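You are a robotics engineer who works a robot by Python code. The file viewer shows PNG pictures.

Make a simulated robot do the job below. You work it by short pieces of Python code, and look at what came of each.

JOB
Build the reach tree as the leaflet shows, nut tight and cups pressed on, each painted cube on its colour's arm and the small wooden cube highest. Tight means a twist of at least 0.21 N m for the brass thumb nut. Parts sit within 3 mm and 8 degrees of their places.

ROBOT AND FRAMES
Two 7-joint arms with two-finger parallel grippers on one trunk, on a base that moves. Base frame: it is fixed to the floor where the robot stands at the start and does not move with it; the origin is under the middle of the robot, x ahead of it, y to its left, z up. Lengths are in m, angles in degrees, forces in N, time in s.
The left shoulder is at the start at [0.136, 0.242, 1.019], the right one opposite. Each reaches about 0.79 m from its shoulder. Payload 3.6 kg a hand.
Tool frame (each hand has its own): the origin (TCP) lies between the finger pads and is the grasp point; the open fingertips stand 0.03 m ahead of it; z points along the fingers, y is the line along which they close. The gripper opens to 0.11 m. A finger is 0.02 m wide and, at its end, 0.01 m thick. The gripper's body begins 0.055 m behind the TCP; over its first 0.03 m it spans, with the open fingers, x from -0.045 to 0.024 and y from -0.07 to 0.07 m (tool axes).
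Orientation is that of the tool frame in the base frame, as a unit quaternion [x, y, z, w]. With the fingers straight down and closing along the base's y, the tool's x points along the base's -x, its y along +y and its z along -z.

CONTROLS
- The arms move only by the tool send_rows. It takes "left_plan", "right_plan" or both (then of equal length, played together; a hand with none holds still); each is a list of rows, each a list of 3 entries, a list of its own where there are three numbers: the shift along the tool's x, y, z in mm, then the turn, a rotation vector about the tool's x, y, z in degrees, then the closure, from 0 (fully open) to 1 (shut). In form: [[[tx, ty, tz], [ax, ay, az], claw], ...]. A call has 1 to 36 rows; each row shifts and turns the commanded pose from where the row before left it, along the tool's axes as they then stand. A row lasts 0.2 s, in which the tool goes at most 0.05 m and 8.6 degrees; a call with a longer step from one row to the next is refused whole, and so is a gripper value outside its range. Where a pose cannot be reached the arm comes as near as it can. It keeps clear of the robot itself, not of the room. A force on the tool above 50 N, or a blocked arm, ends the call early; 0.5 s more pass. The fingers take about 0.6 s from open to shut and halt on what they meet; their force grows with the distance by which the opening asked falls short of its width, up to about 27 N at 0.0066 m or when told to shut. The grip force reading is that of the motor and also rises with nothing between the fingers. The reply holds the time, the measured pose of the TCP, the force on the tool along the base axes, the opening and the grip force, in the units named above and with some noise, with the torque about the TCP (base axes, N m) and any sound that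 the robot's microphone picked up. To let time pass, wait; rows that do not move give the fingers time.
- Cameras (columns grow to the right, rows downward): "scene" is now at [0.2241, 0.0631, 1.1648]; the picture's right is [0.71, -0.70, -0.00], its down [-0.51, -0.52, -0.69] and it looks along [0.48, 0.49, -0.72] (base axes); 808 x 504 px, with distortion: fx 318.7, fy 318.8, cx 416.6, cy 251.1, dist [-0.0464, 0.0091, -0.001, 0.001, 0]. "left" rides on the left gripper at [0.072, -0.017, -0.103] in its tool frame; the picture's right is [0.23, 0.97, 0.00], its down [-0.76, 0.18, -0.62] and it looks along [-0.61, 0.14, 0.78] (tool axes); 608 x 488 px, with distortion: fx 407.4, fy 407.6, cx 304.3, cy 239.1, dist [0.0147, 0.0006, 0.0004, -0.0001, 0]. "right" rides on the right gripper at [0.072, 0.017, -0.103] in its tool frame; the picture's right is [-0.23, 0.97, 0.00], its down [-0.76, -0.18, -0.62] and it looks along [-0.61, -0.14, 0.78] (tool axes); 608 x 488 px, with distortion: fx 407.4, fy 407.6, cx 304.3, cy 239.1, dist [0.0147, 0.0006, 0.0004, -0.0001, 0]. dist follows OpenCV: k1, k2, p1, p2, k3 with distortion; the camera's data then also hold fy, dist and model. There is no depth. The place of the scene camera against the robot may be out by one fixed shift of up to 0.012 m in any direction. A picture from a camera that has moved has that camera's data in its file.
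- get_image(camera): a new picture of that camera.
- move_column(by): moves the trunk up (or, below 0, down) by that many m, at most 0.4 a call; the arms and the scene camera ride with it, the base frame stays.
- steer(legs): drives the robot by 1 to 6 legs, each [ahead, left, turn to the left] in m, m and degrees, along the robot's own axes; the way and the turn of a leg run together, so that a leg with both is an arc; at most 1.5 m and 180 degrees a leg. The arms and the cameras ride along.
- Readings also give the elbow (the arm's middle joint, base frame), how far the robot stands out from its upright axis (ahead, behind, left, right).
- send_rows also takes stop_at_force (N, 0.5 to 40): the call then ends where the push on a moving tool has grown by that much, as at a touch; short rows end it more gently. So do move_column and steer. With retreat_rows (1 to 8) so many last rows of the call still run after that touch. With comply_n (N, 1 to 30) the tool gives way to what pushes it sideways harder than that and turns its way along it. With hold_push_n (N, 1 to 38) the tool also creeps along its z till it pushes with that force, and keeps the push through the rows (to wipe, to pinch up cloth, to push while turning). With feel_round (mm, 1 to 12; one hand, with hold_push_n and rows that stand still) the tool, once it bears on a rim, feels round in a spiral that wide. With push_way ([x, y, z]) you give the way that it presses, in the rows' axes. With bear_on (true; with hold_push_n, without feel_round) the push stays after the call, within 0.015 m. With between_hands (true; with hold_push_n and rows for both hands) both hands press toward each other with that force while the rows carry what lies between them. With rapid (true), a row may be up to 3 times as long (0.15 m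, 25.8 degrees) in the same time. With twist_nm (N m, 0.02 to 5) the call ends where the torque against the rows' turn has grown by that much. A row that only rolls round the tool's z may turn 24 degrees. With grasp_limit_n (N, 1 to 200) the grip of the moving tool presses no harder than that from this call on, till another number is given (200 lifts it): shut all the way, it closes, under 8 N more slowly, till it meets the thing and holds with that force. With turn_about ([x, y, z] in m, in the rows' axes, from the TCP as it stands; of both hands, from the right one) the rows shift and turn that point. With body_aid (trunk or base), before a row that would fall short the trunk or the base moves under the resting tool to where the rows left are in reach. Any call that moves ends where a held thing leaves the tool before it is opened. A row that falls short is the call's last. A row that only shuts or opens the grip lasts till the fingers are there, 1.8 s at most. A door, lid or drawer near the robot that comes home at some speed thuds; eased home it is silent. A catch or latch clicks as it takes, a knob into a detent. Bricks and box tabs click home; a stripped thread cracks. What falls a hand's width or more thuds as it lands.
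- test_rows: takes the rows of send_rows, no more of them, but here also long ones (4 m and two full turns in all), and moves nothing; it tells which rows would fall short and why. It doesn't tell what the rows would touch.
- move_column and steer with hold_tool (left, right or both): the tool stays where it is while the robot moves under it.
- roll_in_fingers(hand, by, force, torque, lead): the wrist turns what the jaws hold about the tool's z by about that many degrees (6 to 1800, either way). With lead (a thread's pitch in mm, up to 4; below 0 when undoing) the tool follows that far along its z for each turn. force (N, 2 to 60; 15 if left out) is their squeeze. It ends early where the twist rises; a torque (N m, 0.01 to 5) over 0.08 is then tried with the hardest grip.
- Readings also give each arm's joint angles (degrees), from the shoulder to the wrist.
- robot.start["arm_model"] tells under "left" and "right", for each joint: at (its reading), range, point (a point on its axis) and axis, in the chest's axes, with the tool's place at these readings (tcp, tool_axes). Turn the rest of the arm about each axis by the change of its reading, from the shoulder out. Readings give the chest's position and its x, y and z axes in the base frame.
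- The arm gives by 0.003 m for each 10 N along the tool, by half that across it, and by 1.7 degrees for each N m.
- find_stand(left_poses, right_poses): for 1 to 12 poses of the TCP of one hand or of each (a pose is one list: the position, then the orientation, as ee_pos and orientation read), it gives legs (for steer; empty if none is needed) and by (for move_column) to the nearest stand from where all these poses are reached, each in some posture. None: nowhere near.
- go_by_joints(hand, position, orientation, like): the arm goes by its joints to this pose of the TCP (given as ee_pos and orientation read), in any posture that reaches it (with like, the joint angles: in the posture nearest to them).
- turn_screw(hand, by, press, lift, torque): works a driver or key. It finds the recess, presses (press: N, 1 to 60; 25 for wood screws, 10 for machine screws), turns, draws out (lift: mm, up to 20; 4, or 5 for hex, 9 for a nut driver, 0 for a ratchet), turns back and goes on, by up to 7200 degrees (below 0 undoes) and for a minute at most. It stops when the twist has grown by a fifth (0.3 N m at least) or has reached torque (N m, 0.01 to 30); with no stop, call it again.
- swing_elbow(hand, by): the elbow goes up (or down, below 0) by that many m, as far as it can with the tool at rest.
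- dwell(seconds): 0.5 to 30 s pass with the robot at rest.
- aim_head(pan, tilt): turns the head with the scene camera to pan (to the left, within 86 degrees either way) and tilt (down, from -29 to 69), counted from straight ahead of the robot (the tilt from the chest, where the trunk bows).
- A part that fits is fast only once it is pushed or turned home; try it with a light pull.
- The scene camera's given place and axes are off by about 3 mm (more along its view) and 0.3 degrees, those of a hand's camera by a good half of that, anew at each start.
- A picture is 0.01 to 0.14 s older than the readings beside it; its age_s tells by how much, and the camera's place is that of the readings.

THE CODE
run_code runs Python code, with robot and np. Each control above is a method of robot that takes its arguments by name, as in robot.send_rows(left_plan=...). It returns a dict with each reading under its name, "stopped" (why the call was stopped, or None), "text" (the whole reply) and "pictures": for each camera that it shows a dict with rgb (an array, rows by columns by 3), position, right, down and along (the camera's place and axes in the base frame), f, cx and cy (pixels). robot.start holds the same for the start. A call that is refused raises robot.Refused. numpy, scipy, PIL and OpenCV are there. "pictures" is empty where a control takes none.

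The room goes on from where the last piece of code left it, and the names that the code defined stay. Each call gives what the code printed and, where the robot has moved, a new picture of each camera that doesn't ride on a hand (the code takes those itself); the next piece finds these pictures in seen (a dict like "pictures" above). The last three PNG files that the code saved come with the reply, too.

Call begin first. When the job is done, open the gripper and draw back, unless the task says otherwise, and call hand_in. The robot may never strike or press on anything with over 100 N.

Request:
begin()

```text
The code runs in /workdir/runs/start0.
t: 0.0
left_ee_pos: [0.249, 0.5799, 1.0632]
left_orientation: [0.0, 1.0, 0.0, 0.0]
left_wrist_force: [0.1, 0.0, 0.2]
left_ft_torque: [0.02, -0.03, 0.02]
left_gripper_width: 0.1098
left_finger_force: 0.1
left_joint angles: [136.4, 14.2, 60.7, 101.5, 11.2, 130.9, 5.8]
left_elbow: [0.3922, 0.3406, 1.1695]
right_ee_pos: [0.5826, -0.3546, 0.9874]
right_orientation: [0.0, 1.0, -0.001, -0.001]
right_wrist_force: [-1.4, 0.2, 0.8]
right_ft_torque: [0.01, -0.02, 0.0]
right_gripper_width: 0.11
right_finger_force: 0.0
right_joint angles: [125.5, 53.6, -85.3, 84.0, -135.5, 139.6, 158.5]
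right_elbow: [0.3383, -0.4728, 1.081]
trunk travel left (down, up): [-0.139, 0.624]
robot x, y, heading: [-0.0017, 0.0028, 0.0]
stands out: [0.634, 0.27, 0.65, 0.541]
chest position: [0.1188, -0.0001, 1.0259]
chest axes: [[0.9449, 0.0, -0.3273], [0.0, 1.0, 0.0], [0.3273, 0.0, 0.9449]]
head pan, tilt: [45.5, 46.4]
at 0 s; pictures: scene
```

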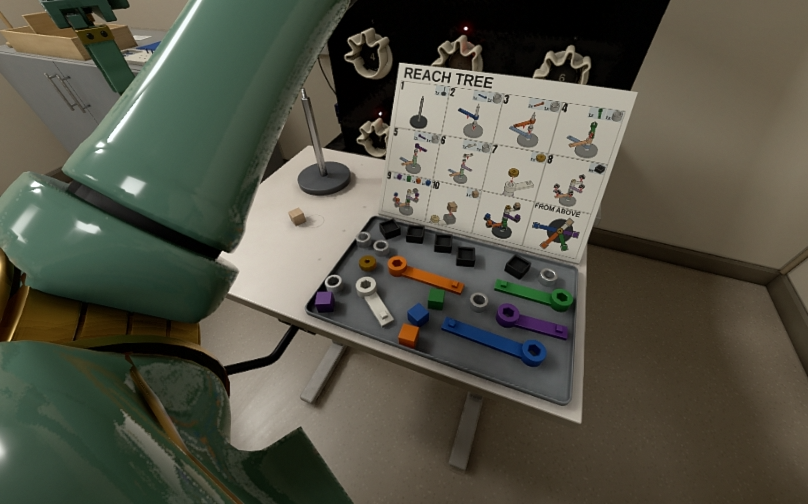

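```python
import cv2, json
from PIL import Image
print(robot.start.keys())
print(robot.start['text'])
print(robot.start['arm_model'])
p=robot.start['pictures']['scene']
print({k:v for k,v in p.items() if k!='rgb'})
im=Image.fromarray(p['rgb'])
im.crop((370,50,650,270)).resize((1400,1100),Image.LANCZOS).save('leaf.png')
for c in ['left','right']:
    r=robot.get_image(camera=c)
    q=r['pictures'][c]
    print({k:v for k,v in q.items() if k!='rgb'})
    Image.fromarray(q['rgb']).save(c+'.png')
```

```text
dict_keys(['stopped', 'text', 't', 'left_ee_pos', 'left_orientation', 'left_wrist_force', 'left_ft_torque', 'left_gripper_width', 'left_finger_force', 'left_joint angles', 'left_elbow', 'right_ee_pos', 'right_orientation', 'right_wrist_force', 'right_ft_torque', 'right_gripper_width', 'right_finger_force', 'right_joint angles', 'right_elbow', 'trunk travel left (down, up)', 'robot x, y, heading', 'stands out', 'chest position', 'chest axes', 'head pan, tilt', 'pictures', 'arm_model'])
t: 0.0
left_ee_pos: [0.249, 0.5799, 1.0632]
left_orientation: [0.0, 1.0, 0.0, 0.0]
left_wrist_force: [0.1, 0.0, 0.2]
left_ft_torque: [0.02, -0.03, 0.02]
left_gripper_width: 0.1098
left_finger_force: 0.1
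left_joint angles: [136.4, 14.2, 60.7, 101.5, 11.2, 130.9, 5.8]
left_elbow: [0.3922, 0.3406, 1.1695]
right_ee_pos: [0.5826, -0.3546, 0.9874]
right_orientation: [0.0, 1.0, -0.001, -0.001]
right_wrist_force: [-1.4, 0.2, 0.8]
right_ft_torque: [0.01, -0.02, 0.0]
right_gripper_width: 0.11
right_finger_force: 0.0
right_joint angles: [125.5, 53.6, -85.3, 84.0, -135.5, 139.6, 158.5]
right_elbow: [0.3383, -0.4728, 1.081]
trunk travel left (down, up): [-0.139, 0.624]
robot x, y, heading: [-0.0017, 0.0028, 0.0]
stands out: [0.634, 0.27, 0.65, 0.541]
chest position: [0.1188, -0.0001, 1.0259]
chest axes: [[0.9449, 0.0, -0.3273], [0.0, 1.0, 0.0], [0.3273, 0.0, 0.9449]]
head pan, tilt: [45.5, 46.4]
{'left': {'at': [136.39, 14.24, 60.7, 101.47, 11.17, 130.93, 5.82], 'range': [[-66.0, 170.0], [-23.0, 147.0], [-147.0, 147.0], [2.0, 144.0], [-164.0, 164.0], [-164.0, 164.0], [-172.0, 172.0]], 'point': [[0.0192, 0.1737, 0.0001], [0.0192, 0.2417, 0.0001], [0.0818, 0.2647, 0.0658], [0.213, 0.3431, 0.2245], [0.1716, 0.4268, 0.2492], [0.0491, 0.5795, 0.2568], [0.0671, 0.5795, 0.2048]], 'axis': [[0.0, -1.0, 0.0], [-0.7245, 0.0, 0.6892], [-0.6681, -0.2459, -0.7023], [-0.5489, -0.4744, 0.6883], [0.6253, -0.7795, -0.0386], [-0.2466, -0.8615, 0.4439], [-0.3272, 0.0, 0.945]], 'slides': [False, False, False, False, False, False, False], 'tcp': [0.1113, 0.5795, 0.0772], 'tool_axes': [[-0.945, -0.0001, -0.3272], [-0.0001, 1.0, 0.0], [0.3272, 0.0, -0.945]]}, 'right': {'at': [125.54, 53.55, -85.34, 83.99, -135.46, 139.65, 158.51], 'range': [[-66.0, 170.0], [-23.0, 147.0], [-147.0, 147.0], [2.0, 144.0], [-164.0, 164.0], [-164.0, 164.0], [-172.0, 172.0]], 'point': [[0.0192, -0.1737, 0.0001], [0.0192, -0.2417, 0.0001], [0.0645, -0.317, 0.0324], [0.1876, -0.4754, 0.1235], [0.2599, -0.4541, 0.184], [0.3876, -0.3552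, 0.2948], [0.4056, -0.3552, 0.2429]], 'axis': [[0.0, -1.0, 0.0], [0.5819, 0.0, -0.8133], [0.4831, -0.8044, 0.3457], [-0.6331, -0.0483, 0.7726], [0.652, 0.5047, 0.5658], [0.4635, 0.8058, -0.3687], [0.3273, 0.0001, -0.9449]], 'slides': [False, False, False, False, False, False, False], 'tcp': [0.4497, -0.3552, 0.1153], 'tool_axes': [[-0.9449, 0.0, -0.3273], [0.0, 1.0, 0.0001], [0.3273, 0.0001, -0.9449]]}}
{'position': array([0.2241, 0.0631, 1.1648]), 'right': array([ 7.131e-01, -7.010e-01, -5.000e-04]), 'down': array([-0.5085, -0.5168, -0.6888]), 'along': array([ 0.4826,  0.4914, -0.725 ]), 'f': 318.7, 'cx': 416.6, 'cy': 251.1, 'fy': 318.8, 'dist': array([-0.0464,  0.0091, -0.001 ,  0.001 ,  0.    ]), 'model': 'radial', 'age_s': 0.138}
{'position': array([0.1779, 0.5626, 1.1641]), 'right': array([-0.2269,  0.9739,  0.0028]), 'down': array([0.7639, 0.1762, 0.6208]), 'along': array([ 0.6042,  0.1429, -0.784 ]), 'f': 407.4, 'cx': 304.3, 'cy': 239.1, 'fy': 407.6, 'dist': array([ 0.0147,  0.0006,  0.0004, -0.0001,  0.    ]), 'model': 'radial', 'age_s': 0.135}
{'position': array([ 0.5085, -0.3368,  1.0916]), 'right': array([ 2.255e-01,  9.742e-01, -5.000e-04]), 'down': array([ 0.762 , -0.1761,  0.6232]), 'along': array([ 0.6069, -0.141 , -0.7821]), 'f': 407.4, 'cx': 304.3, 'cy': 239.1, 'fy': 407.6, 'dist': array([ 0.0147,  0.0006,  0.0004, -0.0001,  0.    ]), 'model': 'radial', 'age_s': 0.124}
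at 0 s; pictures: leaf.png, left.png, right.png
```

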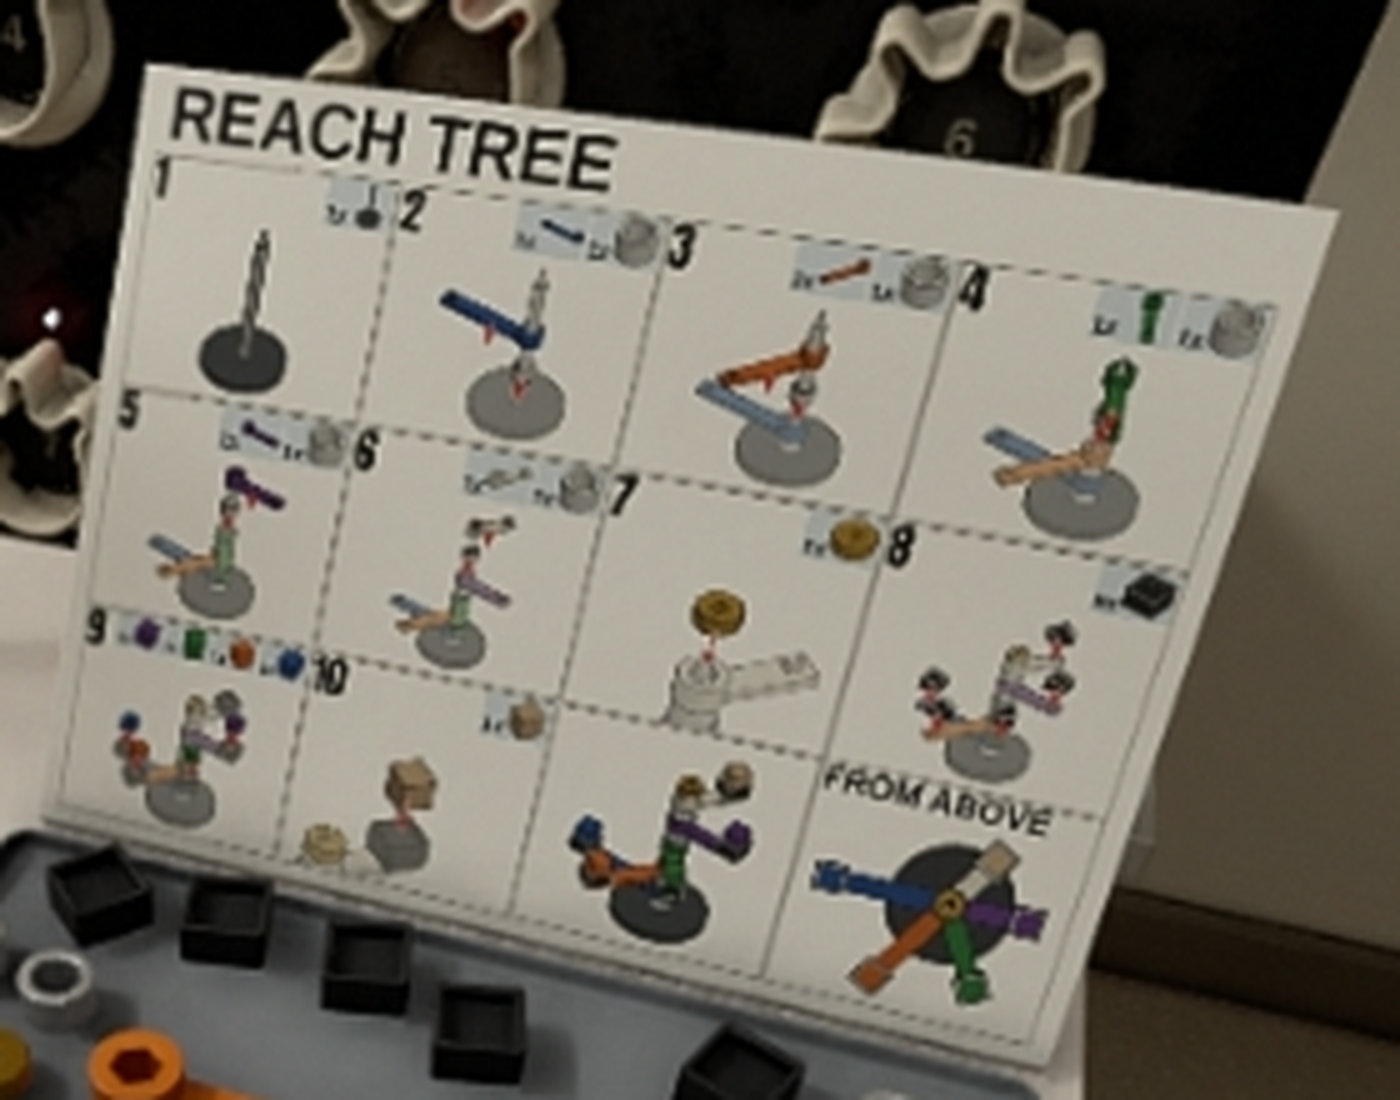

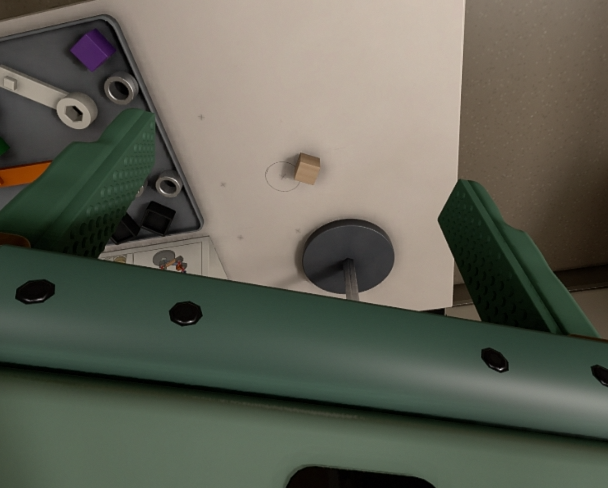

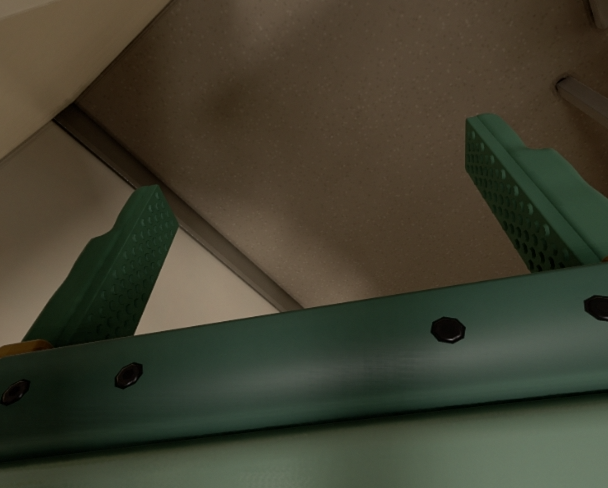

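```python
lib = r'''
import numpy as np, cv2, pickle, time
from PIL import Image, ImageDraw
from scipy.spatial.transform import Rotation as Rot
np.set_printoptions(precision=4,suppress=True,linewidth=150)
def Kof(p): return np.array([[p['f'],0,p['cx']],[0,p.get('fy',p['f']),p['cy']],[0,0,1.]])
def Rof(p):
    R=np.array([p['right'],p['down'],p['along']]).T
    u,s,vt=np.linalg.svd(R); return u@vt
def ray(p,uv):
    n=cv2.undistortPointsIter(np.array(uv,float).reshape(-1,1,2),Kof(p),np.array(p['dist'],float),None,None,(3,50,1e-9)).reshape(-1,2)
    d=np.c_[n,np.ones(len(n))]@Rof(p).T
    d/=np.linalg.norm(d,axis=1)[:,None]
    return d[0] if np.ndim(uv)==1 else d
def onz(p,uv,z):
    d=ray(p,uv); o=np.array(p['position'])
    if d.ndim==1: return o+d*(z-o[2])/d[2]
    return o+d*((z-o[2])/d[:,2])[:,None]
def proj(p,X):
    X=np.array(X,float); one=X.ndim==1
    c=(X.reshape(-1,3)-p['position'])@Rof(p)
    x=c[:,0]/c[:,2]; y=c[:,1]/c[:,2]
    k1,k2,p1,p2,k3=p['dist']; r2=x*x+y*y; f=1+k1*r2+k2*r2*r2+k3*r2**3
    xd=x*f+2*p1*x*y+p2*(r2+2*x*x); yd=y*f+p1*(r2+2*y*y)+2*p2*x*y
    uv=np.c_[p['f']*xd+p['cx'],p.get('fy',p['f'])*yd+p['cy']]
    return uv[0] if one else uv
def tri(obs):
    A=np.zeros((3,3)); b=np.zeros(3)
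    for p,uv in obs:
        d=ray(p,uv); M=np.eye(3)-np.outer(d,d); A+=M; b+=M@p['position']
    X=np.linalg.solve(A,b)
    return X,[np.round(proj(p,X)-np.array(uv),1) for p,uv in obs]
def crop(p,box,s,name,grid=0,gamma=1.0,marks=None):
    rgb=p['rgb'] if isinstance(p,dict) else p
    if gamma!=1: rgb=(255*(rgb/255.)**gamma).astype(np.uint8)
    box=[int(round(b)) for b in box]
    im=Image.fromarray(rgb).crop(box).resize((int((box[2]-box[0])*s),int((box[3]-box[1])*s)),Image.BICUBIC)
    d=ImageDraw.Draw(im)
    if grid:
        for x in range((box[0]//grid+1)*grid,box[2],grid):
            X=(x-box[0]+.5)*s; d.line([(X,0),(X,8)],fill=(255,255,0)); d.text((X+2,8),str(x),fill=(255,255,0))
            for y in range((box[1]//grid+1)*grid,box[3],grid):
                Y=(y-box[1]+.5)*s; d.point([(X,Y),(X+1,Y),(X,Y+1),(X+1,Y+1)],fill=(0,255,255))
        for y in range((box[1]//grid+1)*grid,box[3],grid):
            Y=(y-box[1]+.5)*s; d.line([(0,Y),(8,Y)],fill=(255,255,0)); d.text((10,Y-5),str(y),fill=(255,255,0))
    if marks is not None:
        for u,v in marks:
            X=(u-box[0]+.5)*s; Y=(v-box[1]+.5)*s; d.ellipse([X-1,Y-1,X+1,Y+1],fill=(255,0,0))
    if name: im.save(name)
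    return im
'''
open('lib.py','w').write(lib); exec(lib)
S0=robot.start['pictures']['scene']
L0=robot.get_image(camera='left')['pictures']['left']
print('wood',tri([(S0,(296,216)),(L0,(308,168))]))
print('purple',tri([(S0,(324,301)),(L0,(92,48))]))
print('white hub',tri([(S0,(365,285)),(L0,(75,111))]))
print('post foot',tri([(S0,(324,174)),(L0,(349,262))]))
print('corner',tri([(S0,(310,146)),(L0,(452,306))]))
crop(S0,(280,190,600,430),4,'a.png',grid=20)
```

```text
wood (array([0.4085, 0.6224, 0.7213]), [array([ 0.5, -0.7]), array([ 0.2, -1.5])])
purple (array([0.3254, 0.3837, 0.7303]), [array([ 0.1, -0.1]), array([-0. , -0.2])])
white hub (array([0.3941, 0.3613, 0.7324]), [array([ 0.2, -0.3]), array([-0. , -0.6])])
post foot (array([0.5404, 0.7144, 0.7248]), [array([ 0.4, -0.7]), array([ 0.1, -1.3])])
corner (array([0.6176, 0.9205, 0.6957]), [array([ 0.5, -1.2]), array([ 0.1, -2.3])])
at 0 s; pictures: a.png
```

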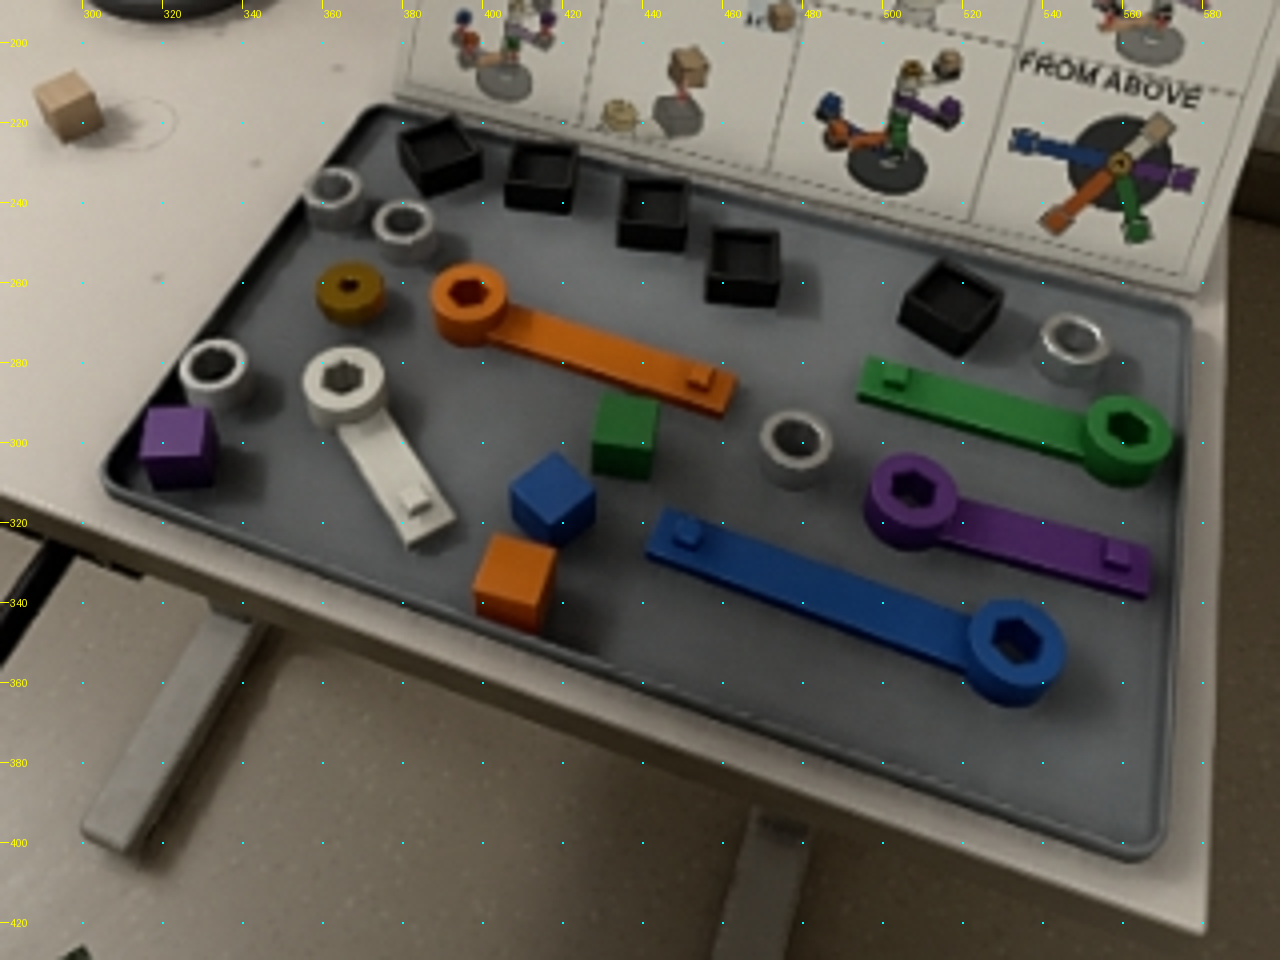

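```python
for n,uv in dict(tableFR=(581,422),tableEdge=(232,298),tableFarL=(310,146),trayFL=(305,310),trayFR=(568,404),trayBR=(578,266),trayBL=(373,215),leafBL=(378,213),leafBR=(578,263),tabR=(586,260)).items():
    print(n,onz(S0,uv,0.708))
for uv in [(467,0),(452,306),(0,10),(50,3)]: print(uv,onz(L0,uv,0.708))
def topview(p,z,x0,x1,y0,y1,res=0.001):
    xs=np.arange(x1,x0,-res); ys=np.arange(y1,y0,-res)
    X,Y=np.meshgrid(xs,ys,indexing='ij')
    P=np.c_[X.ravel(),Y.ravel(),np.full(X.size,z)]
    uv=proj(p,P).reshape(X.shape+(2,)).astype(np.float32)
    return cv2.remap(p['rgb'],uv[...,0],uv[...,1],cv2.INTER_CUBIC)
Image.fromarray(topview(S0,0.708,0.0,1.0,-0.2,1.1)).save('a.png')
```

```text
tableFR [ 0.4639 -0.0043  0.708 ]
tableEdge [0.2162 0.5195 0.708 ]
tableFarL [0.6026 0.893  0.708 ]
trayFL [0.2968 0.4072 0.708 ]
trayFR [0.4729 0.0196 0.708 ]
trayBR [0.7203 0.1283 0.708 ]
trayBL [0.5366 0.5194 0.708 ]
leafBL [0.5489 0.5169 0.708 ]
leafBR [0.7275 0.1319 0.708 ]
tabR [0.7462 0.1243 0.708 ]
(467, 0) [0.2054 0.7326 0.708 ]
(452, 306) [0.6111 0.9134 0.708 ]
(0, 10) [0.3179 0.2911 0.708 ]
(50, 3) [0.3002 0.339  0.708 ]
at 0 s; pictures: a.png
```

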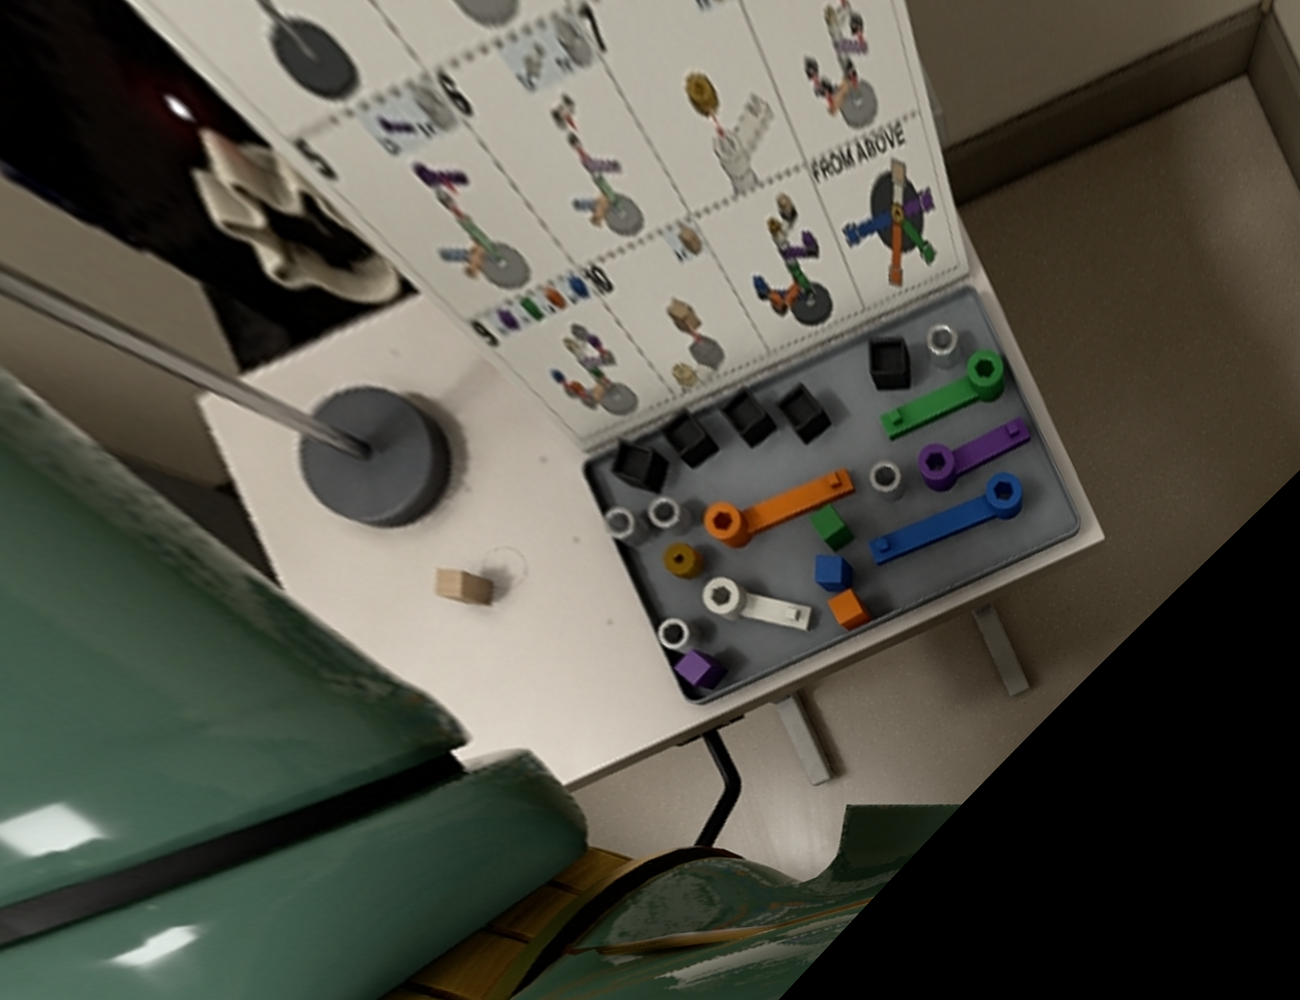

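```python
views={}
ims=[]
for pan,tilt in [(85,55),(85,20),(0,69),(-60,50)]:
    r=robot.aim_head(pan=pan,tilt=tilt)
    p=robot.get_image(camera='scene')['pictures']['scene']; views[(pan,tilt)]=p; ims.append(p['rgb'])
Image.fromarray(np.vstack([np.hstack(ims[:2]),np.hstack(ims[2:])])).save('a.png')
r=robot.aim_head(pan=30,tilt=30)
print(r['text'])
```

```text
t: 8.6
left_ee_pos: [0.2491, 0.5798, 1.0633]
left_orientation: [0.0, 1.0, 0.0, -0.001]
left_wrist_force: [0.8, 0.2, -0.4]
left_ft_torque: [0.0, 0.02, -0.01]
left_gripper_width: 0.1098
left_finger_force: 0.0
left_joint angles: [136.4, 14.2, 60.7, 101.5, 11.1, 130.9, 5.8]
left_elbow: [0.3922, 0.3406, 1.1695]
right_ee_pos: [0.5825, -0.3547, 0.987]
right_orientation: [0.0, 1.0, -0.001, -0.001]
right_wrist_force: [-0.1, -0.4, -0.5]
right_ft_torque: [-0.02, -0.04, 0.0]
right_gripper_width: 0.11
right_finger_force: 0.0
right_joint angles: [125.5, 53.6, -85.3, 84.0, -135.5, 139.6, 158.5]
right_elbow: [0.3375, -0.4762, 1.0824]
trunk travel left (down, up): [-0.139, 0.624]
robot x, y, heading: [-0.0017, 0.0028, 0.0]
stands out: [0.634, 0.27, 0.649, 0.541]
chest position: [0.1188, -0.0001, 1.0259]
chest axes: [[0.9449, 0.0, -0.3273], [0.0, 1.0, 0.0], [0.3273, 0.0, 0.9449]]
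head pan, tilt: [30.1, 30.1]
at 9 s; pictures: scene, a.png
```

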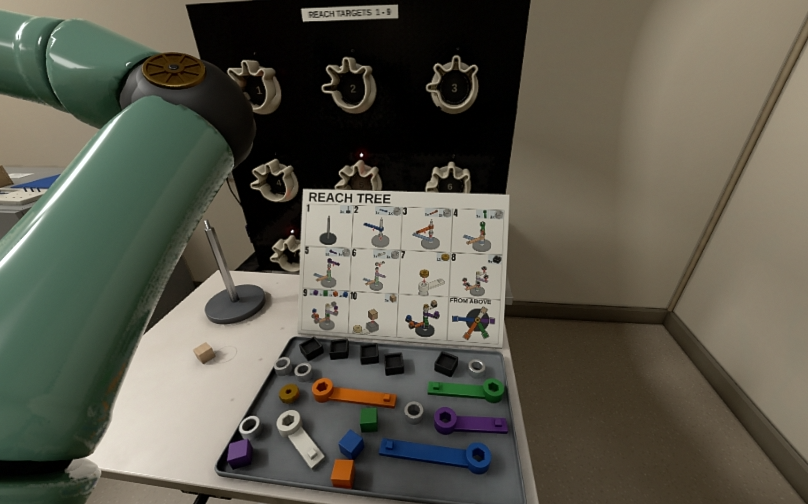

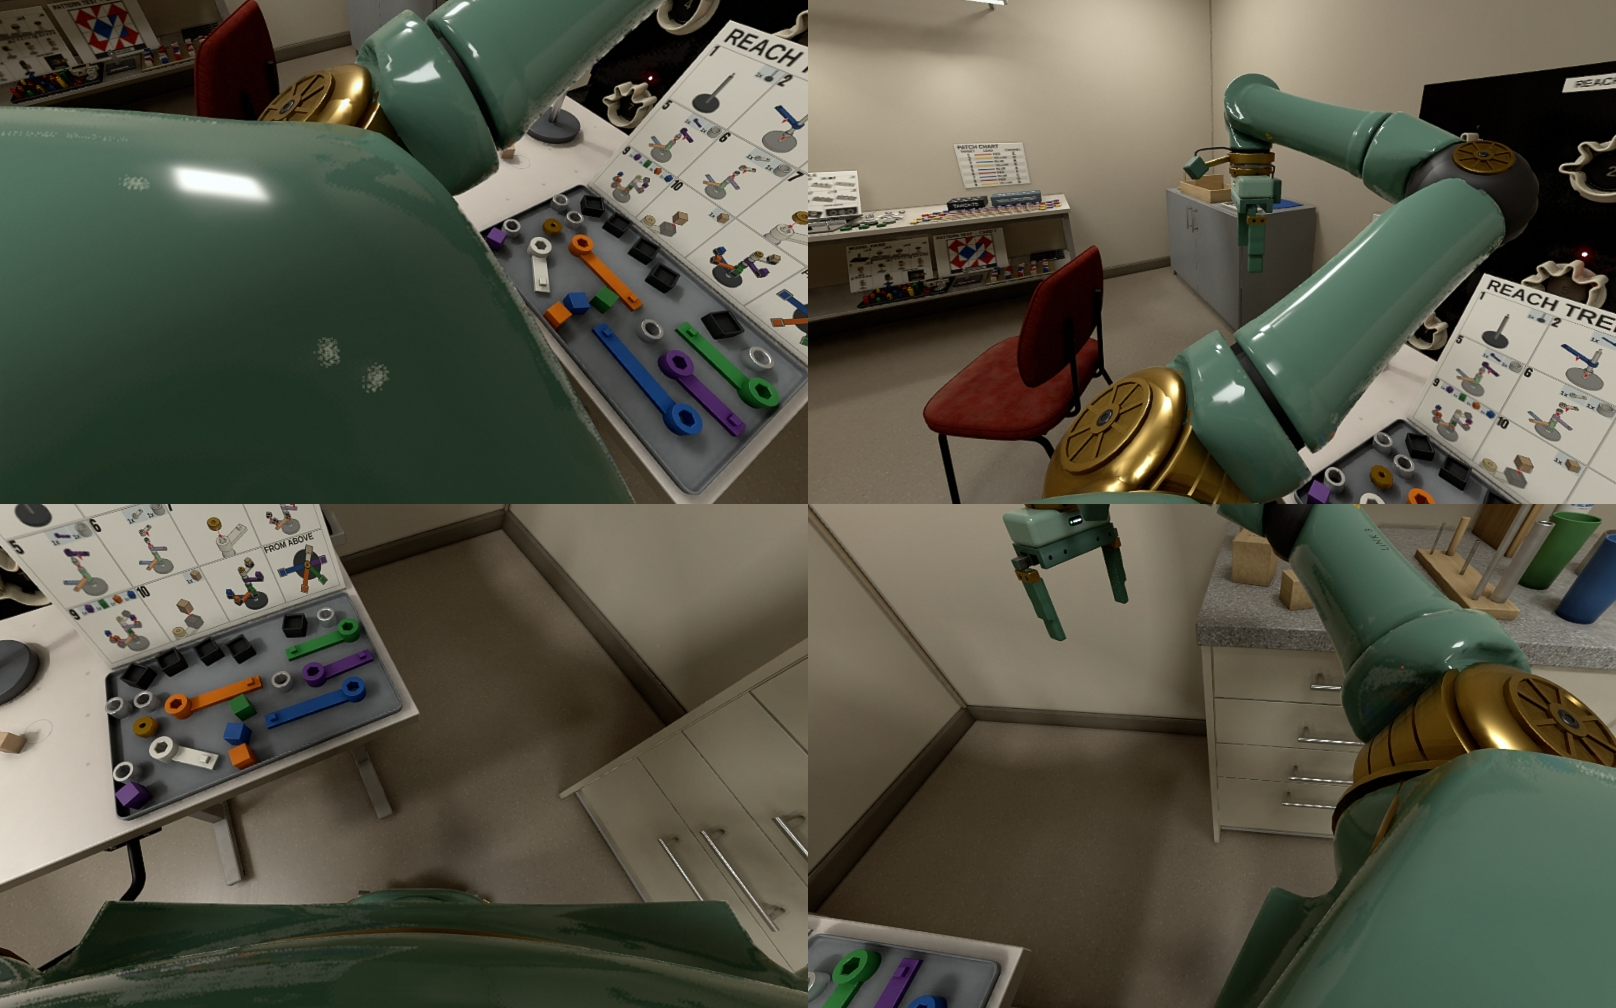

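```python
TH=np.radians(25.0); O=np.array([0.464,-0.004,0])
U=np.array([np.cos(TH),np.sin(TH),0]); V=np.array([-np.sin(TH),np.cos(TH),0]); Z=np.array([0,0,1.])
RT=np.array([U,V,Z]).T
def T(X): return (np.array(X)-O)@RT
def B(t): return np.array(t)@RT.T+O
print('feet',T(onz(S0,(308,400),0.02)),T(onz(S0,(458,467),0.02)))
pa=views[(0,69)]; pb=views[(85,20)]; pc=views[(85,55)]
print('crank',[ (T(x[0]),x[1]) for x in [tri([(S0,(272,360)),(pa,(139,382))]),tri([(S0,(294,329)),(pa,(133,340))])]])
print('robot',T([0,0,0]))
for n,uv,z in [('seat front',(925-808,412),0.45),('seat near rear',(1070-808,430),0.45),('seat far',(1000-808,340),0.45),('back top',(1095-808,248),0.82),('back top2',(1035-808,300),0.82)]:
    print(n,T(onz(pb,uv,z)))
print('cabinet',T(onz(views[(-60,50)],(1216-808,840-504),0)))
print('post top',T(tri([(S0,(303,89)),(seen['scene'],(207,221))])[0]))
for z in [0.86,0.88,0.9,0.92]: print(z,T(onz(S0,(303,89),z)))
print('base front',T(onz(pa,(420,384),0.3)),onz(pa,(420,384),0.3))
print('leaf top',[ (z,T(onz(S0,(399,63),z)),T(onz(S0,(637,92),z))) for z in (0.98,1.0,1.02)])
```

```text
feet [0.0294 0.6473 0.02  ] [0.0211 0.1068 0.02  ]
crank [(array([-0.0655,  0.4623,  0.6726]), [array([-1.6,  1.3]), array([ 0.5, -2.3])]), (array([-0.0058,  0.4587,  0.6777]), [array([-1.2,  0.9]), array([ 0.4, -1.7])])]
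robot [-0.4188  0.1997  0.    ]
seat front [-0.6519  1.2601  0.45  ]
seat near rear [-0.2734  0.9877  0.45  ]
seat far [-0.4787  1.5749  0.45  ]
back top [-0.0855  1.4151  0.82  ]
back top2 [-0.2863  1.0736  0.82  ]
cabinet [-0.1845 -0.49    0.    ]
post top [0.3694 0.6185 0.9269]
0.86 [0.5289 0.7507 0.86  ]
0.88 [0.4818 0.7121 0.88  ]
0.9 [0.4347 0.6735 0.9   ]
0.92 [0.3876 0.6349 0.92  ]
base front [-0.2407  0.1078  0.3   ] [ 0.2002 -0.008   0.3   ]
leaf top [(0.98, array([0.4204, 0.4256, 0.98  ]), array([0.4274, 0.0161, 0.98  ])), (1.0, array([0.3544, 0.3971, 1.    ]), array([0.3607, 0.0319, 1.    ])), (1.02, array([0.2884, 0.3686, 1.02  ]), array([0.2939, 0.0478, 1.02  ]))]
at 9 s; pictures: none, as the robot has not moved
```

```python
lib2 = r'''
from scipy.optimize import least_squares
AM=robot.start['arm_model']
ST={'r':None}
def upd(r):
    if 'left_ee_pos' in r: ST['r']=r
    return r
def read():
    return upd(robot.get_image(camera='scene'))
def pose(h,r=None):
    r=r or ST['r']
    return np.array(r[h+'_ee_pos'],float),Rot.from_quat(r[h+'_orientation']).as_matrix()
def quat(R): return Rot.from_matrix(R).as_quat().tolist()
def fk_chest(h,q,full=False):
    m=AM[h]; R=np.eye(3); t=np.zeros(3); pts=[]
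    for i in range(7):
        a=np.array(m['axis'][i]); a=a/np.linalg.norm(a); p=np.array(m['point'][i])
        pts.append(R@p+t)
        Ri=Rot.from_rotvec(a*np.radians(q[i]-m['at'][i])).as_matrix()
        t=t+R@(p-Ri@p); R=R@Ri
    P=R@np.array(m['tcp'])+t; Rt=R@np.array(m['tool_axes']).T
    return (P,Rt,np.array(pts)) if full else (P,Rt)
def chest(r=None):
    r=r or ST['r']; return np.array(r['chest position']),np.array(r['chest axes']).T
def fk(h,q,ch=None):
    c,Rc=ch or chest(); P,R,pts=fk_chest(h,q,True)
    return c+Rc@P,Rc@R,pts@Rc.T+c
def toolR(az,tilt=0,flip=False):
    """table-frame azimuth az (deg, 0=+u) of tool -x / lean direction; tilt from straight down; camera on the upper/back side"""
    a=np.radians(az); t=np.radians(tilt)
    f=np.cos(a)*U+np.sin(a)*V; l=np.cross(Z,f)
    z=np.sin(t)*f-np.cos(t)*Z; y=l; x=np.cross(y,z)
    R=np.array([x,y,z]).T
    return R@np.diag([-1,-1,1.]) if flip else R
def mkrows(P0,R0,way,claw,step=0.03,astep=6.0):
    rows=[]
    for P1,R1 in way:
        rv=Rot.from_matrix(R0.T@R1).as_rotvec()
        n=int(max(1,np.ceil(np.linalg.norm(P1-P0)/step),np.ceil(np.degrees(np.linalg.norm(rv))/astep)))
        d=(P1-P0)/n; Rs=Rot.from_rotvec(rv/n).as_matrix(); R=R0.copy()
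        for i in range(n):
            rows.append([(R.T@d*1000).tolist(),np.degrees(rv/n).tolist(),float(claw)]); R=R@Rs
        P0,R0=P1,R1
    return rows
CL={'left':0.0,'right':0.0}
def brief(r,h):
    P,R=pose(h,r); Rt=RT.T@R
    az=np.degrees(np.arctan2(-Rt[0,1],Rt[1,1])); tl=np.degrees(np.arctan2(Rt[2,0],-Rt[2,2]))
    s=f"{h} t={r['t']} T={T(P)} az={az:.1f} tilt={tl:.1f} roll={np.degrees(np.arcsin(Rt[2,1])):.1f} F={np.round(np.array(r[h+'_wrist_force'])@RT,1)} M={np.round(np.array(r[h+'_ft_torque'])@RT,2)} w={r[h+'_gripper_width']} g={r[h+'_finger_force']} stop={r['stopped']}"
    known=('t:','left_','right_','trunk travel','robot x','stands out','chest ','head pan')
    ex=[l for l in r['text'].split('\n') if not l.startswith(known)]
    print(s,*ex,sep=' | ')
def send(h,rows,quiet=False,**kw):
    for i in range(0,len(rows),36):
        r=upd(robot.send_rows(**{h+'_plan':rows[i:i+36]},**kw))
        if r['stopped']: break
    CL[h]=rows[-1][2]
    if not quiet or r['stopped']: brief(r,h)
    return r
def snap(c,name=None):
    r=upd(robot.get_image(camera=c)); p=r['pictures'][c]
    p['r']={k:v for k,v in r.items() if k!='pictures'}
    if name: Image.fromarray(p['rgb']).save(name)
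    return p
'''
open('lib2.py','w').write(lib2); exec(lib2)
r=read()
for h in ['left','right']:
    P,R,pts=fk(h,r[h+'_joint angles']); print(P,pose(h)[0]); print(R-pose(h)[1]); print(pts)
    brief(r,h)
P,R=pose('left')
t=robot.test_rows(left_plan=mkrows(P,R,[(B([0.1,0.3,1.0]),toolR(0,30))],0))
print(t)
print(robot.find_stand(right_poses=[list(B([0.374,0.618,0.95]))+quat(toolR(0,0)), list(B([0.25,0.05,0.75]))+quat(toolR(0,0)),list(B([0.05,0.4,0.75]))+quat(toolR(0,0))]))
```

```text
Traceback (most recent call last):
  File "code6", line 70, in <module>
    P,R,pts=fk(h,r[h+'_joint angles']); print(P,pose(h)[0]); print(R-pose(h)[1]); print(pts)
                 ~^^^^^^^^^^^^^^^^^^^
KeyError: 'left_joint angles'
at 9 s; pictures: none, as the robot has not moved
```

```python
print(r.keys()); print(r['text'])
lib2=lib2.replace("return upd(robot.get_image(camera='scene'))","return upd(robot.dwell(seconds=0.5))")
open('lib2.py','w').write(lib2); exec(lib2)
r=read(); print(r['text'])
for h in ['left','right']:
    P,R,pts=fk(h,r[h+'_joint angles']); print(P,pose(h)[0]); print(R-pose(h)[1]); print(pts)
    brief(r,h)
P,R=pose('left')
t=robot.test_rows(left_plan=mkrows(P,R,[(B([0.1,0.3,1.0]),toolR(0,30))],0))
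print(t)
print(robot.find_stand(right_poses=[list(B([0.374,0.618,0.95]))+quat(toolR(0,0)), list(B([0.25,0.05,0.75]))+quat(toolR(0,0)),list(B([0.05,0.4,0.75]))+quat(toolR(0,0))]))
```

```text
dict_keys(['stopped', 'text', 'taken', 'pictures'])
taken
t: 9.1
left_ee_pos: [0.2491, 0.5798, 1.0633]
left_orientation: [0.0, 1.0, 0.0, -0.001]
left_wrist_force: [-0.9, 0.7, -0.6]
left_mean force: [0.01, 0.17, -0.25]
left_ft_torque: [-0.03, -0.04, 0.0]
left_gripper_width: 0.1098
left_finger_force: 0.0
left_joint angles: [136.4, 14.2, 60.7, 101.5, 11.1, 130.9, 5.8]
left_elbow: [0.3922, 0.3406, 1.1695]
right_ee_pos: [0.5825, -0.3547, 0.987]
right_orientation: [0.0, 1.0, -0.001, -0.001]
right_wrist_force: [0.3, 1.2, -0.1]
right_mean force: [0.08, -0.06, -0.13]
right_ft_torque: [-0.02, 0.0, 0.01]
right_gripper_width: 0.11
right_finger_force: 0.1
right_joint angles: [125.5, 53.6, -85.3, 84.0, -135.5, 139.6, 158.5]
right_elbow: [0.3375, -0.4762, 1.0824]
trunk travel left (down, up): [-0.139, 0.624]
robot x, y, heading: [-0.0017, 0.0028, 0.0]
stands out: [0.634, 0.27, 0.649, 0.541]
chest position: [0.1188, -0.0001, 1.0259]
chest axes: [[0.9449, 0.0, -0.3273], [0.0, 1.0, 0.0], [0.3273, 0.0, 0.9449]]
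head pan, tilt: [30.1, 30.1]
[0.2491 0.5791 1.0625] [0.2491 0.5798 1.0633]
[[-0.      0.0004  0.0009]
 [ 0.0004 -0.     -0.0005]
 [-0.0009 -0.0005 -0.    ]]
[[0.137  0.1736 1.0197]
 [0.137  0.2416 1.0197]
 [0.2176 0.2645 1.0613]
 [0.3936 0.3428 1.1684]
 [0.3625 0.4265 1.2053]
 [0.2493 0.5792 1.2525]
 [0.2492 0.5792 1.1975]]
left t=9.1 T=[0.052  0.6199 1.0633] az=-25.0 tilt=0.1 roll=0.0 F=[-0.5  1.  -0.6] M=[-0.04 -0.02  0.  ] w=0.1098 g=0.0 stop=None
[ 0.5816 -0.3557  0.9875] [ 0.5825 -0.3547  0.987 ]
[[ 0.      0.0002  0.0029]
 [ 0.0002  0.      0.0018]
 [-0.0029  0.0018  0.    ]]
[[ 0.137  -0.1738  1.0197]
 [ 0.137  -0.2418  1.0197]
 [ 0.1903 -0.3171  1.0353]
 [ 0.3363 -0.4757  1.081 ]
 [ 0.4245 -0.4545  1.1145]
 [ 0.5815 -0.3557  1.1775]
 [ 0.5815 -0.3557  1.1225]]
right t=9.1 T=[-0.0408 -0.3679  0.987 ] az=-25.0 tilt=0.1 roll=-0.1 F=[ 0.8  1.  -0.1] M=[-0.02  0.01  0.01] w=0.11 g=0.1 stop=None
{'stopped': None, 'text': 'left hand would fall short: row 8, 9, 10, 11 (row 8: joint 2, 6 at its end (1 is at the shoulder); short by 0.004 m and 0.0 degrees; another posture of the arm reaches the last pose; with body_aid the robot looks for a place from which the rows are in reach)', 'left hand would fall short': 'row 8, 9, 10, 11 (row 8: joint 2, 6 at its end (1 is at the shoulder); short by 0.004 m and 0.0 degrees; another posture of the arm reaches the last pose; with body_aid the robot looks for a place from which the rows are in reach)', 'pictures': {}}
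{'stopped': None, 'text': 'legs: [[0.15, 0.225, 0.0], [0.0, 0.0, 90.0]]\nby: 0.2', 'legs': [[0.15, 0.225, 0.0], [0.0, 0.0, 90.0]], 'by': 0.2, 'pictures': {}}
at 9 s; pictures: scene
```

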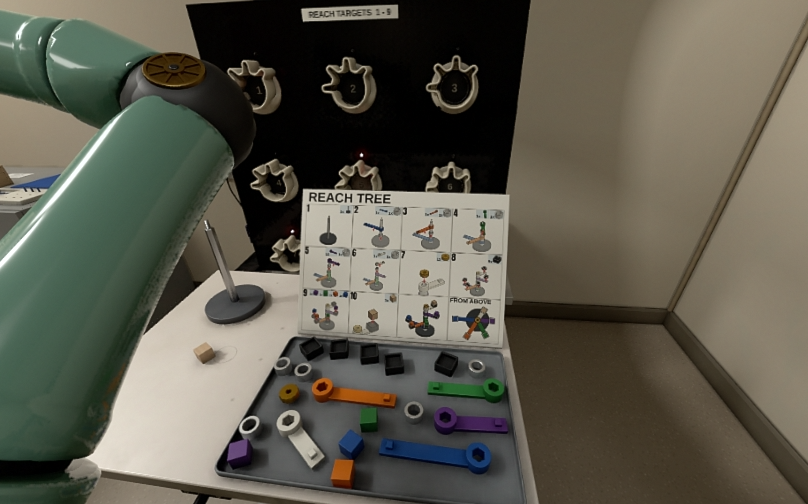

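```python
lib3 = r'''
def upd(r):
    if 'left_ee_pos' in r: ST['r']=r
    return r
def _rod(a,th):
    K=np.array([[0,-a[2],a[1]],[a[2],0,-a[0]],[-a[1],a[0],0]]); return np.eye(3)+np.sin(th)*K+(1-np.cos(th))*K@K
_AX={h:np.array([np.array(a)/np.linalg.norm(a) for a in AM[h]['axis']]) for h in AM}
_PT={h:np.array(AM[h]['point']) for h in AM}
def fkj(h,q):
    R=np.eye(3); t=np.zeros(3); pts=np.zeros((7,3)); ax=np.zeros((7,3)); at=AM[h]['at']
    for i in range(7):
        p=_PT[h][i]; pts[i]=R@p+t; ax[i]=R@_AX[h][i]
        Ri=_rod(_AX[h][i],np.radians(q[i]-at[i])); t=t+R@(p-Ri@p); R=R@Ri
    P=R@np.array(AM[h]['tcp'])+t; Rt=R@np.array(AM[h]['tool_axes']).T
    J=np.vstack([np.cross(ax,P-pts).T,ax.T*0.2])
    return P,Rt,pts,J
def ik1(h,P,R,q0,ch=None,it=60,center=0.0):
    c,Rc=ch or chest(); Pc=Rc.T@(P-c); Rcc=Rc.T@R
    rg=np.array(AM[h]['range']); lo=rg[:,0]+3; hi=rg[:,1]-3; q=np.clip(np.array(q0,float),lo,hi); mid=rg.mean(1); half=(rg[:,1]-rg[:,0])/2
    for k in range(it):
        p,r,pts,J=fkj(h,q)
        e=np.r_[Pc-p,0.2*Rot.from_matrix(Rcc@r.T).as_rotvec()]
        if np.linalg.norm(e)<2e-4 and (center==0 or k>it//2): break
        Ji=J.T@np.linalg.inv(J@J.T+1e-4*np.eye(6)); dq=Ji@e
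        if center and k<=it//2: dq=dq-center*(np.eye(7)-Ji@J)@(((q-mid)/half)**5)
        m=np.abs(dq).max()
        if m>0.35: dq*=0.35/m
        q=np.clip(q+np.degrees(dq),lo,hi)
    return q,np.linalg.norm(e),pts@Rc.T+c
def margin(h,q):
    rg=np.array(AM[h]['range']); return np.minimum(q-rg[:,0],rg[:,1]-q).min()
def iks(h,P,R,ch=None,n=20,seed=0):
    rs=np.random.RandomState(seed); rg=np.array(AM[h]['range']); out=[]
    for i in range(n):
        q0=rg[:,0]+(rg[:,1]-rg[:,0])*(0.1+0.8*rs.rand(7)); q0[1]=rs.uniform(5,70)
        q,e,pts=ik1(h,P,R,q0,ch,center=0.3)
        if e<1e-3 and not any(np.abs(q-o[0]).max()<25 for o in out): out.append((q,margin(h,q),T(pts[3])))
    return sorted(out,key=lambda o:-o[1])
def snap(c,name=None):
    r=robot.get_image(camera=c); p=r['pictures'][c]
    p['r']={k:v for k,v in ST['r'].items() if k!='pictures'}
    if name: Image.fromarray(p['rgb']).save(name)
    return p
def go(h,*way,claw=None,step=0.03,astep=6.0,test=True,quiet=False,**kw):
    """way: (Ptable,R) pairs; R None keeps the one before"""
    P,R=pose(h); w=[]; Rl=R
    for p,rr in way:
        Rl=Rl if rr is None else rr; w.append((B(p),Rl))
    rows=mkrows(P,R,w,CL[h] if claw is None else claw,step,astep)
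    if test:
        t=robot.test_rows(**{h+'_plan':mkrows(P,R,w,0,0.06,12)[:36]})
        if 'fall short' in t['text'] and not t['text'].startswith('no'): raise RuntimeError(t['text'])
    return send(h,rows,quiet=quiet,**kw)
def J(h): return np.array(ST['r'][h+'_joint angles'])
def gj(h,Pt,R,like=None):
    kw={} if like is None else dict(like=[float(x) for x in like])
    r=upd(robot.go_by_joints(hand=h,position=[float(x) for x in B(Pt)],orientation=quat(R),**kw)); brief(r,h); print(J(h)); return r
'''
open('lib3.py','w').write(lib3); exec(lib3)
P,R=pose('right')
print(robot.test_rows(right_plan=[[[0,0,10],[0,0,0],0]])['text'])
for az in (110,-130):
  for o in iks('right',P,toolR(az,0)): print(az,o)
```

```text
every row is in reach
110 (array([ 138.3393,   52.708 , -104.9551,   83.875 , -117.4743,  125.1229,   31.437 ]), np.float64(31.660693238176464), array([-0.324 , -0.3663,  1.1166]))
110 (array([ -52.0981,  126.5091,   90.9107,   83.8857, -131.6202,  136.4032,   25.6101]), np.float64(13.901937476086871), array([-0.3164, -0.3724,  1.0878]))
110 (array([ 133.7569,   53.2509,  -97.9349,   83.8674,  150.4599, -129.9844,  -56.818 ]), np.float64(13.540146023036982), array([-0.3209, -0.3695,  1.1037]))
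110 (array([-23.5236, 134.2104,  44.8231,  83.8653, -91.7061, 105.2564,  36.1607]), np.float64(12.789615812089806), array([-0.3291, -0.3398,  1.1769]))
110 (array([ -29.6764,  130.789 ,   55.7916,   83.8438,  152.2477, -112.4766,  -71.032 ]), np.float64(11.75231058364389), array([-0.329 , -0.3522,  1.154 ]))
-130 (array([ 138.5533,   52.675 , -105.2923,   83.8477, -117.202 ,  124.9009,  -88.4986]), np.float64(31.446702722710313), array([-0.3242, -0.3661,  1.1172]))
-130 (array([ 121.2388,   53.0466,  -78.9549,   83.832 ,  153.2331, -145.0331, -164.6637]), np.float64(7.33626628744193), array([-0.3096, -0.3741,  1.0696]))
-130 (array([ -20.1547,  136.9802,   38.0964,   83.8084,  156.972 , -100.8152,  158.337 ]), np.float64(7.028001338327044), array([-0.3275, -0.33  ,  1.1916]))
-130 (array([ 152.7267,  -18.6467,  128.3605,   83.8028,   17.95  ,   93.5775, -149.0044]), np.float64(4.353250606669864), array([-0.1538, -0.1044,  1.2157]))
-130 (array([ 150.2452,   49.265 , -124.0504,   83.842 ,  152.2352, -112.6116,  169.    ]), np.float64(3.0), array([-0.329 , -0.3524,  1.1536]))
at 9 s; pictures: scene
```

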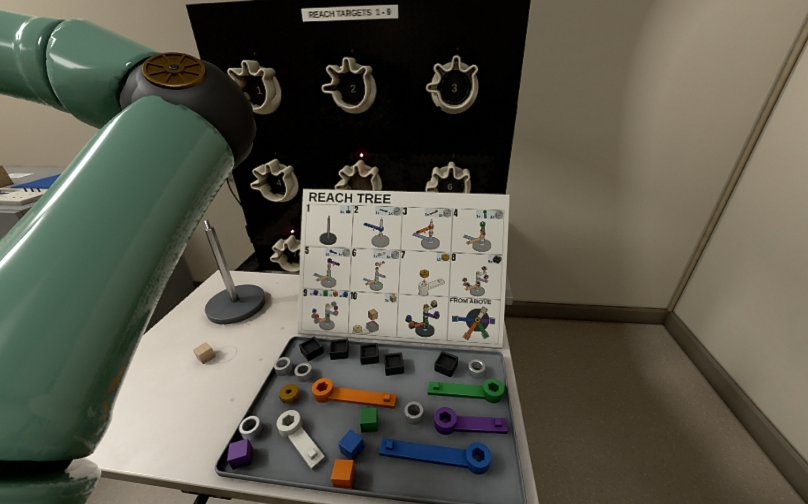

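```python
lib3=lib3.replace("if 'fall short' in t['text'] and not t['text'].startswith('no'):","if 'every row is in reach' not in t['text']:")
open('lib3.py','w').write(lib3); exec(lib3)
r=go('right',([-0.1,-0.28,0.98],toolR(40,0)),([-0.12,-0.25,0.9],toolR(100,25)))
print(J('right'))
R1=snap('right','a.png')
r=upd(robot.aim_head(pan=-35,tilt=35))
```

```text
right t=14.6 T=[-0.1223 -0.2487  0.9008] az=100.0 tilt=-24.9 roll=-0.1 F=[-0.2  1.   0.3] M=[-0.02 -0.   -0.02] w=0.11 g=0.0 stop=None | right joints allow a turn about the tool's z of: [110.0, -230.0]
[111.   68.5 -82.  111.4 -99.5 115.7  62.8]
at 16 s; pictures: scene, a.png
```

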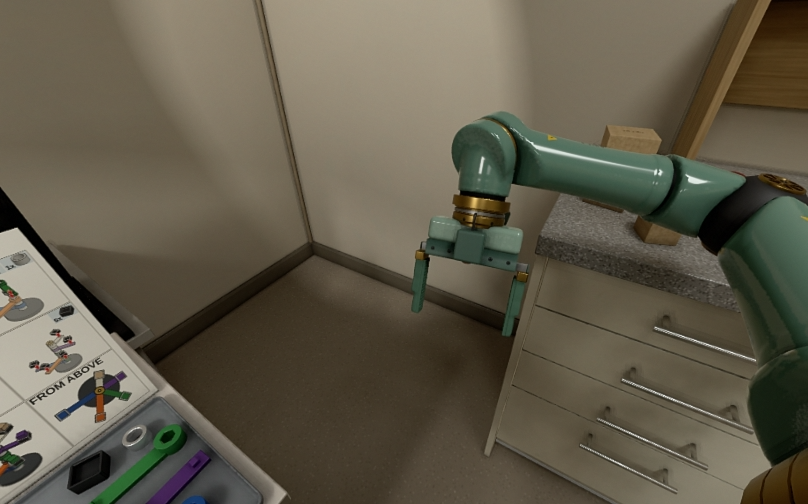

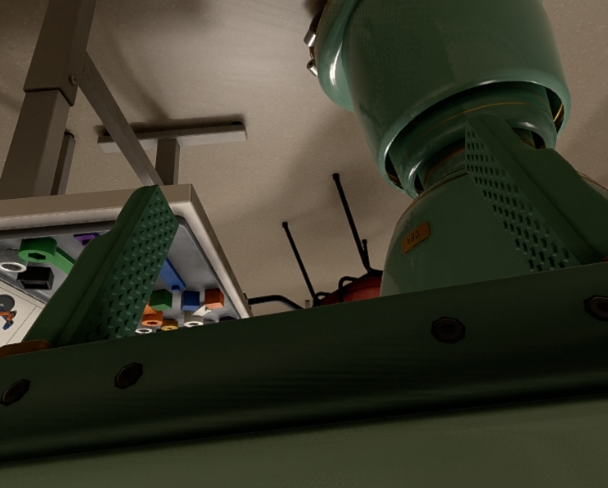

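```python
for uv in [(336,176),(285,224),(365,241),(245,135),(100,142)]: print(uv,T(onz(R1,uv,0.0)))
r=go('right',([-0.12,-0.25,0.88],toolR(100,45)))
R2=snap('right')
Image.fromarray(np.hstack([R1['rgb'][::-1,::-1],R2['rgb'][::-1,::-1]])).save('a.png')
S1=snap('scene')
crop(S1,(380,100,600,350),4,'b.png')
```

```text
(336, 176) [-0.2908  1.0126  0.    ]
(285, 224) [-0.0544  1.3685  0.    ]
(365, 241) [-0.4719  1.6467  0.    ]
(245, 135) [0.0324 0.7204 0.    ]
(100, 142) [ 0.5103  0.6879 -0.    ]
right t=17.6 T=[-0.1192 -0.2499  0.8806] az=99.9 tilt=-45.2 roll=-0.3 F=[ 0.1 -0.3 -0.2] M=[0.02 0.   0.02] w=0.11 g=0.0 stop=None | right joints allow a turn about the tool's z of: [120.0, -220.0]
at 18 s; pictures: scene, a.png, b.png
```

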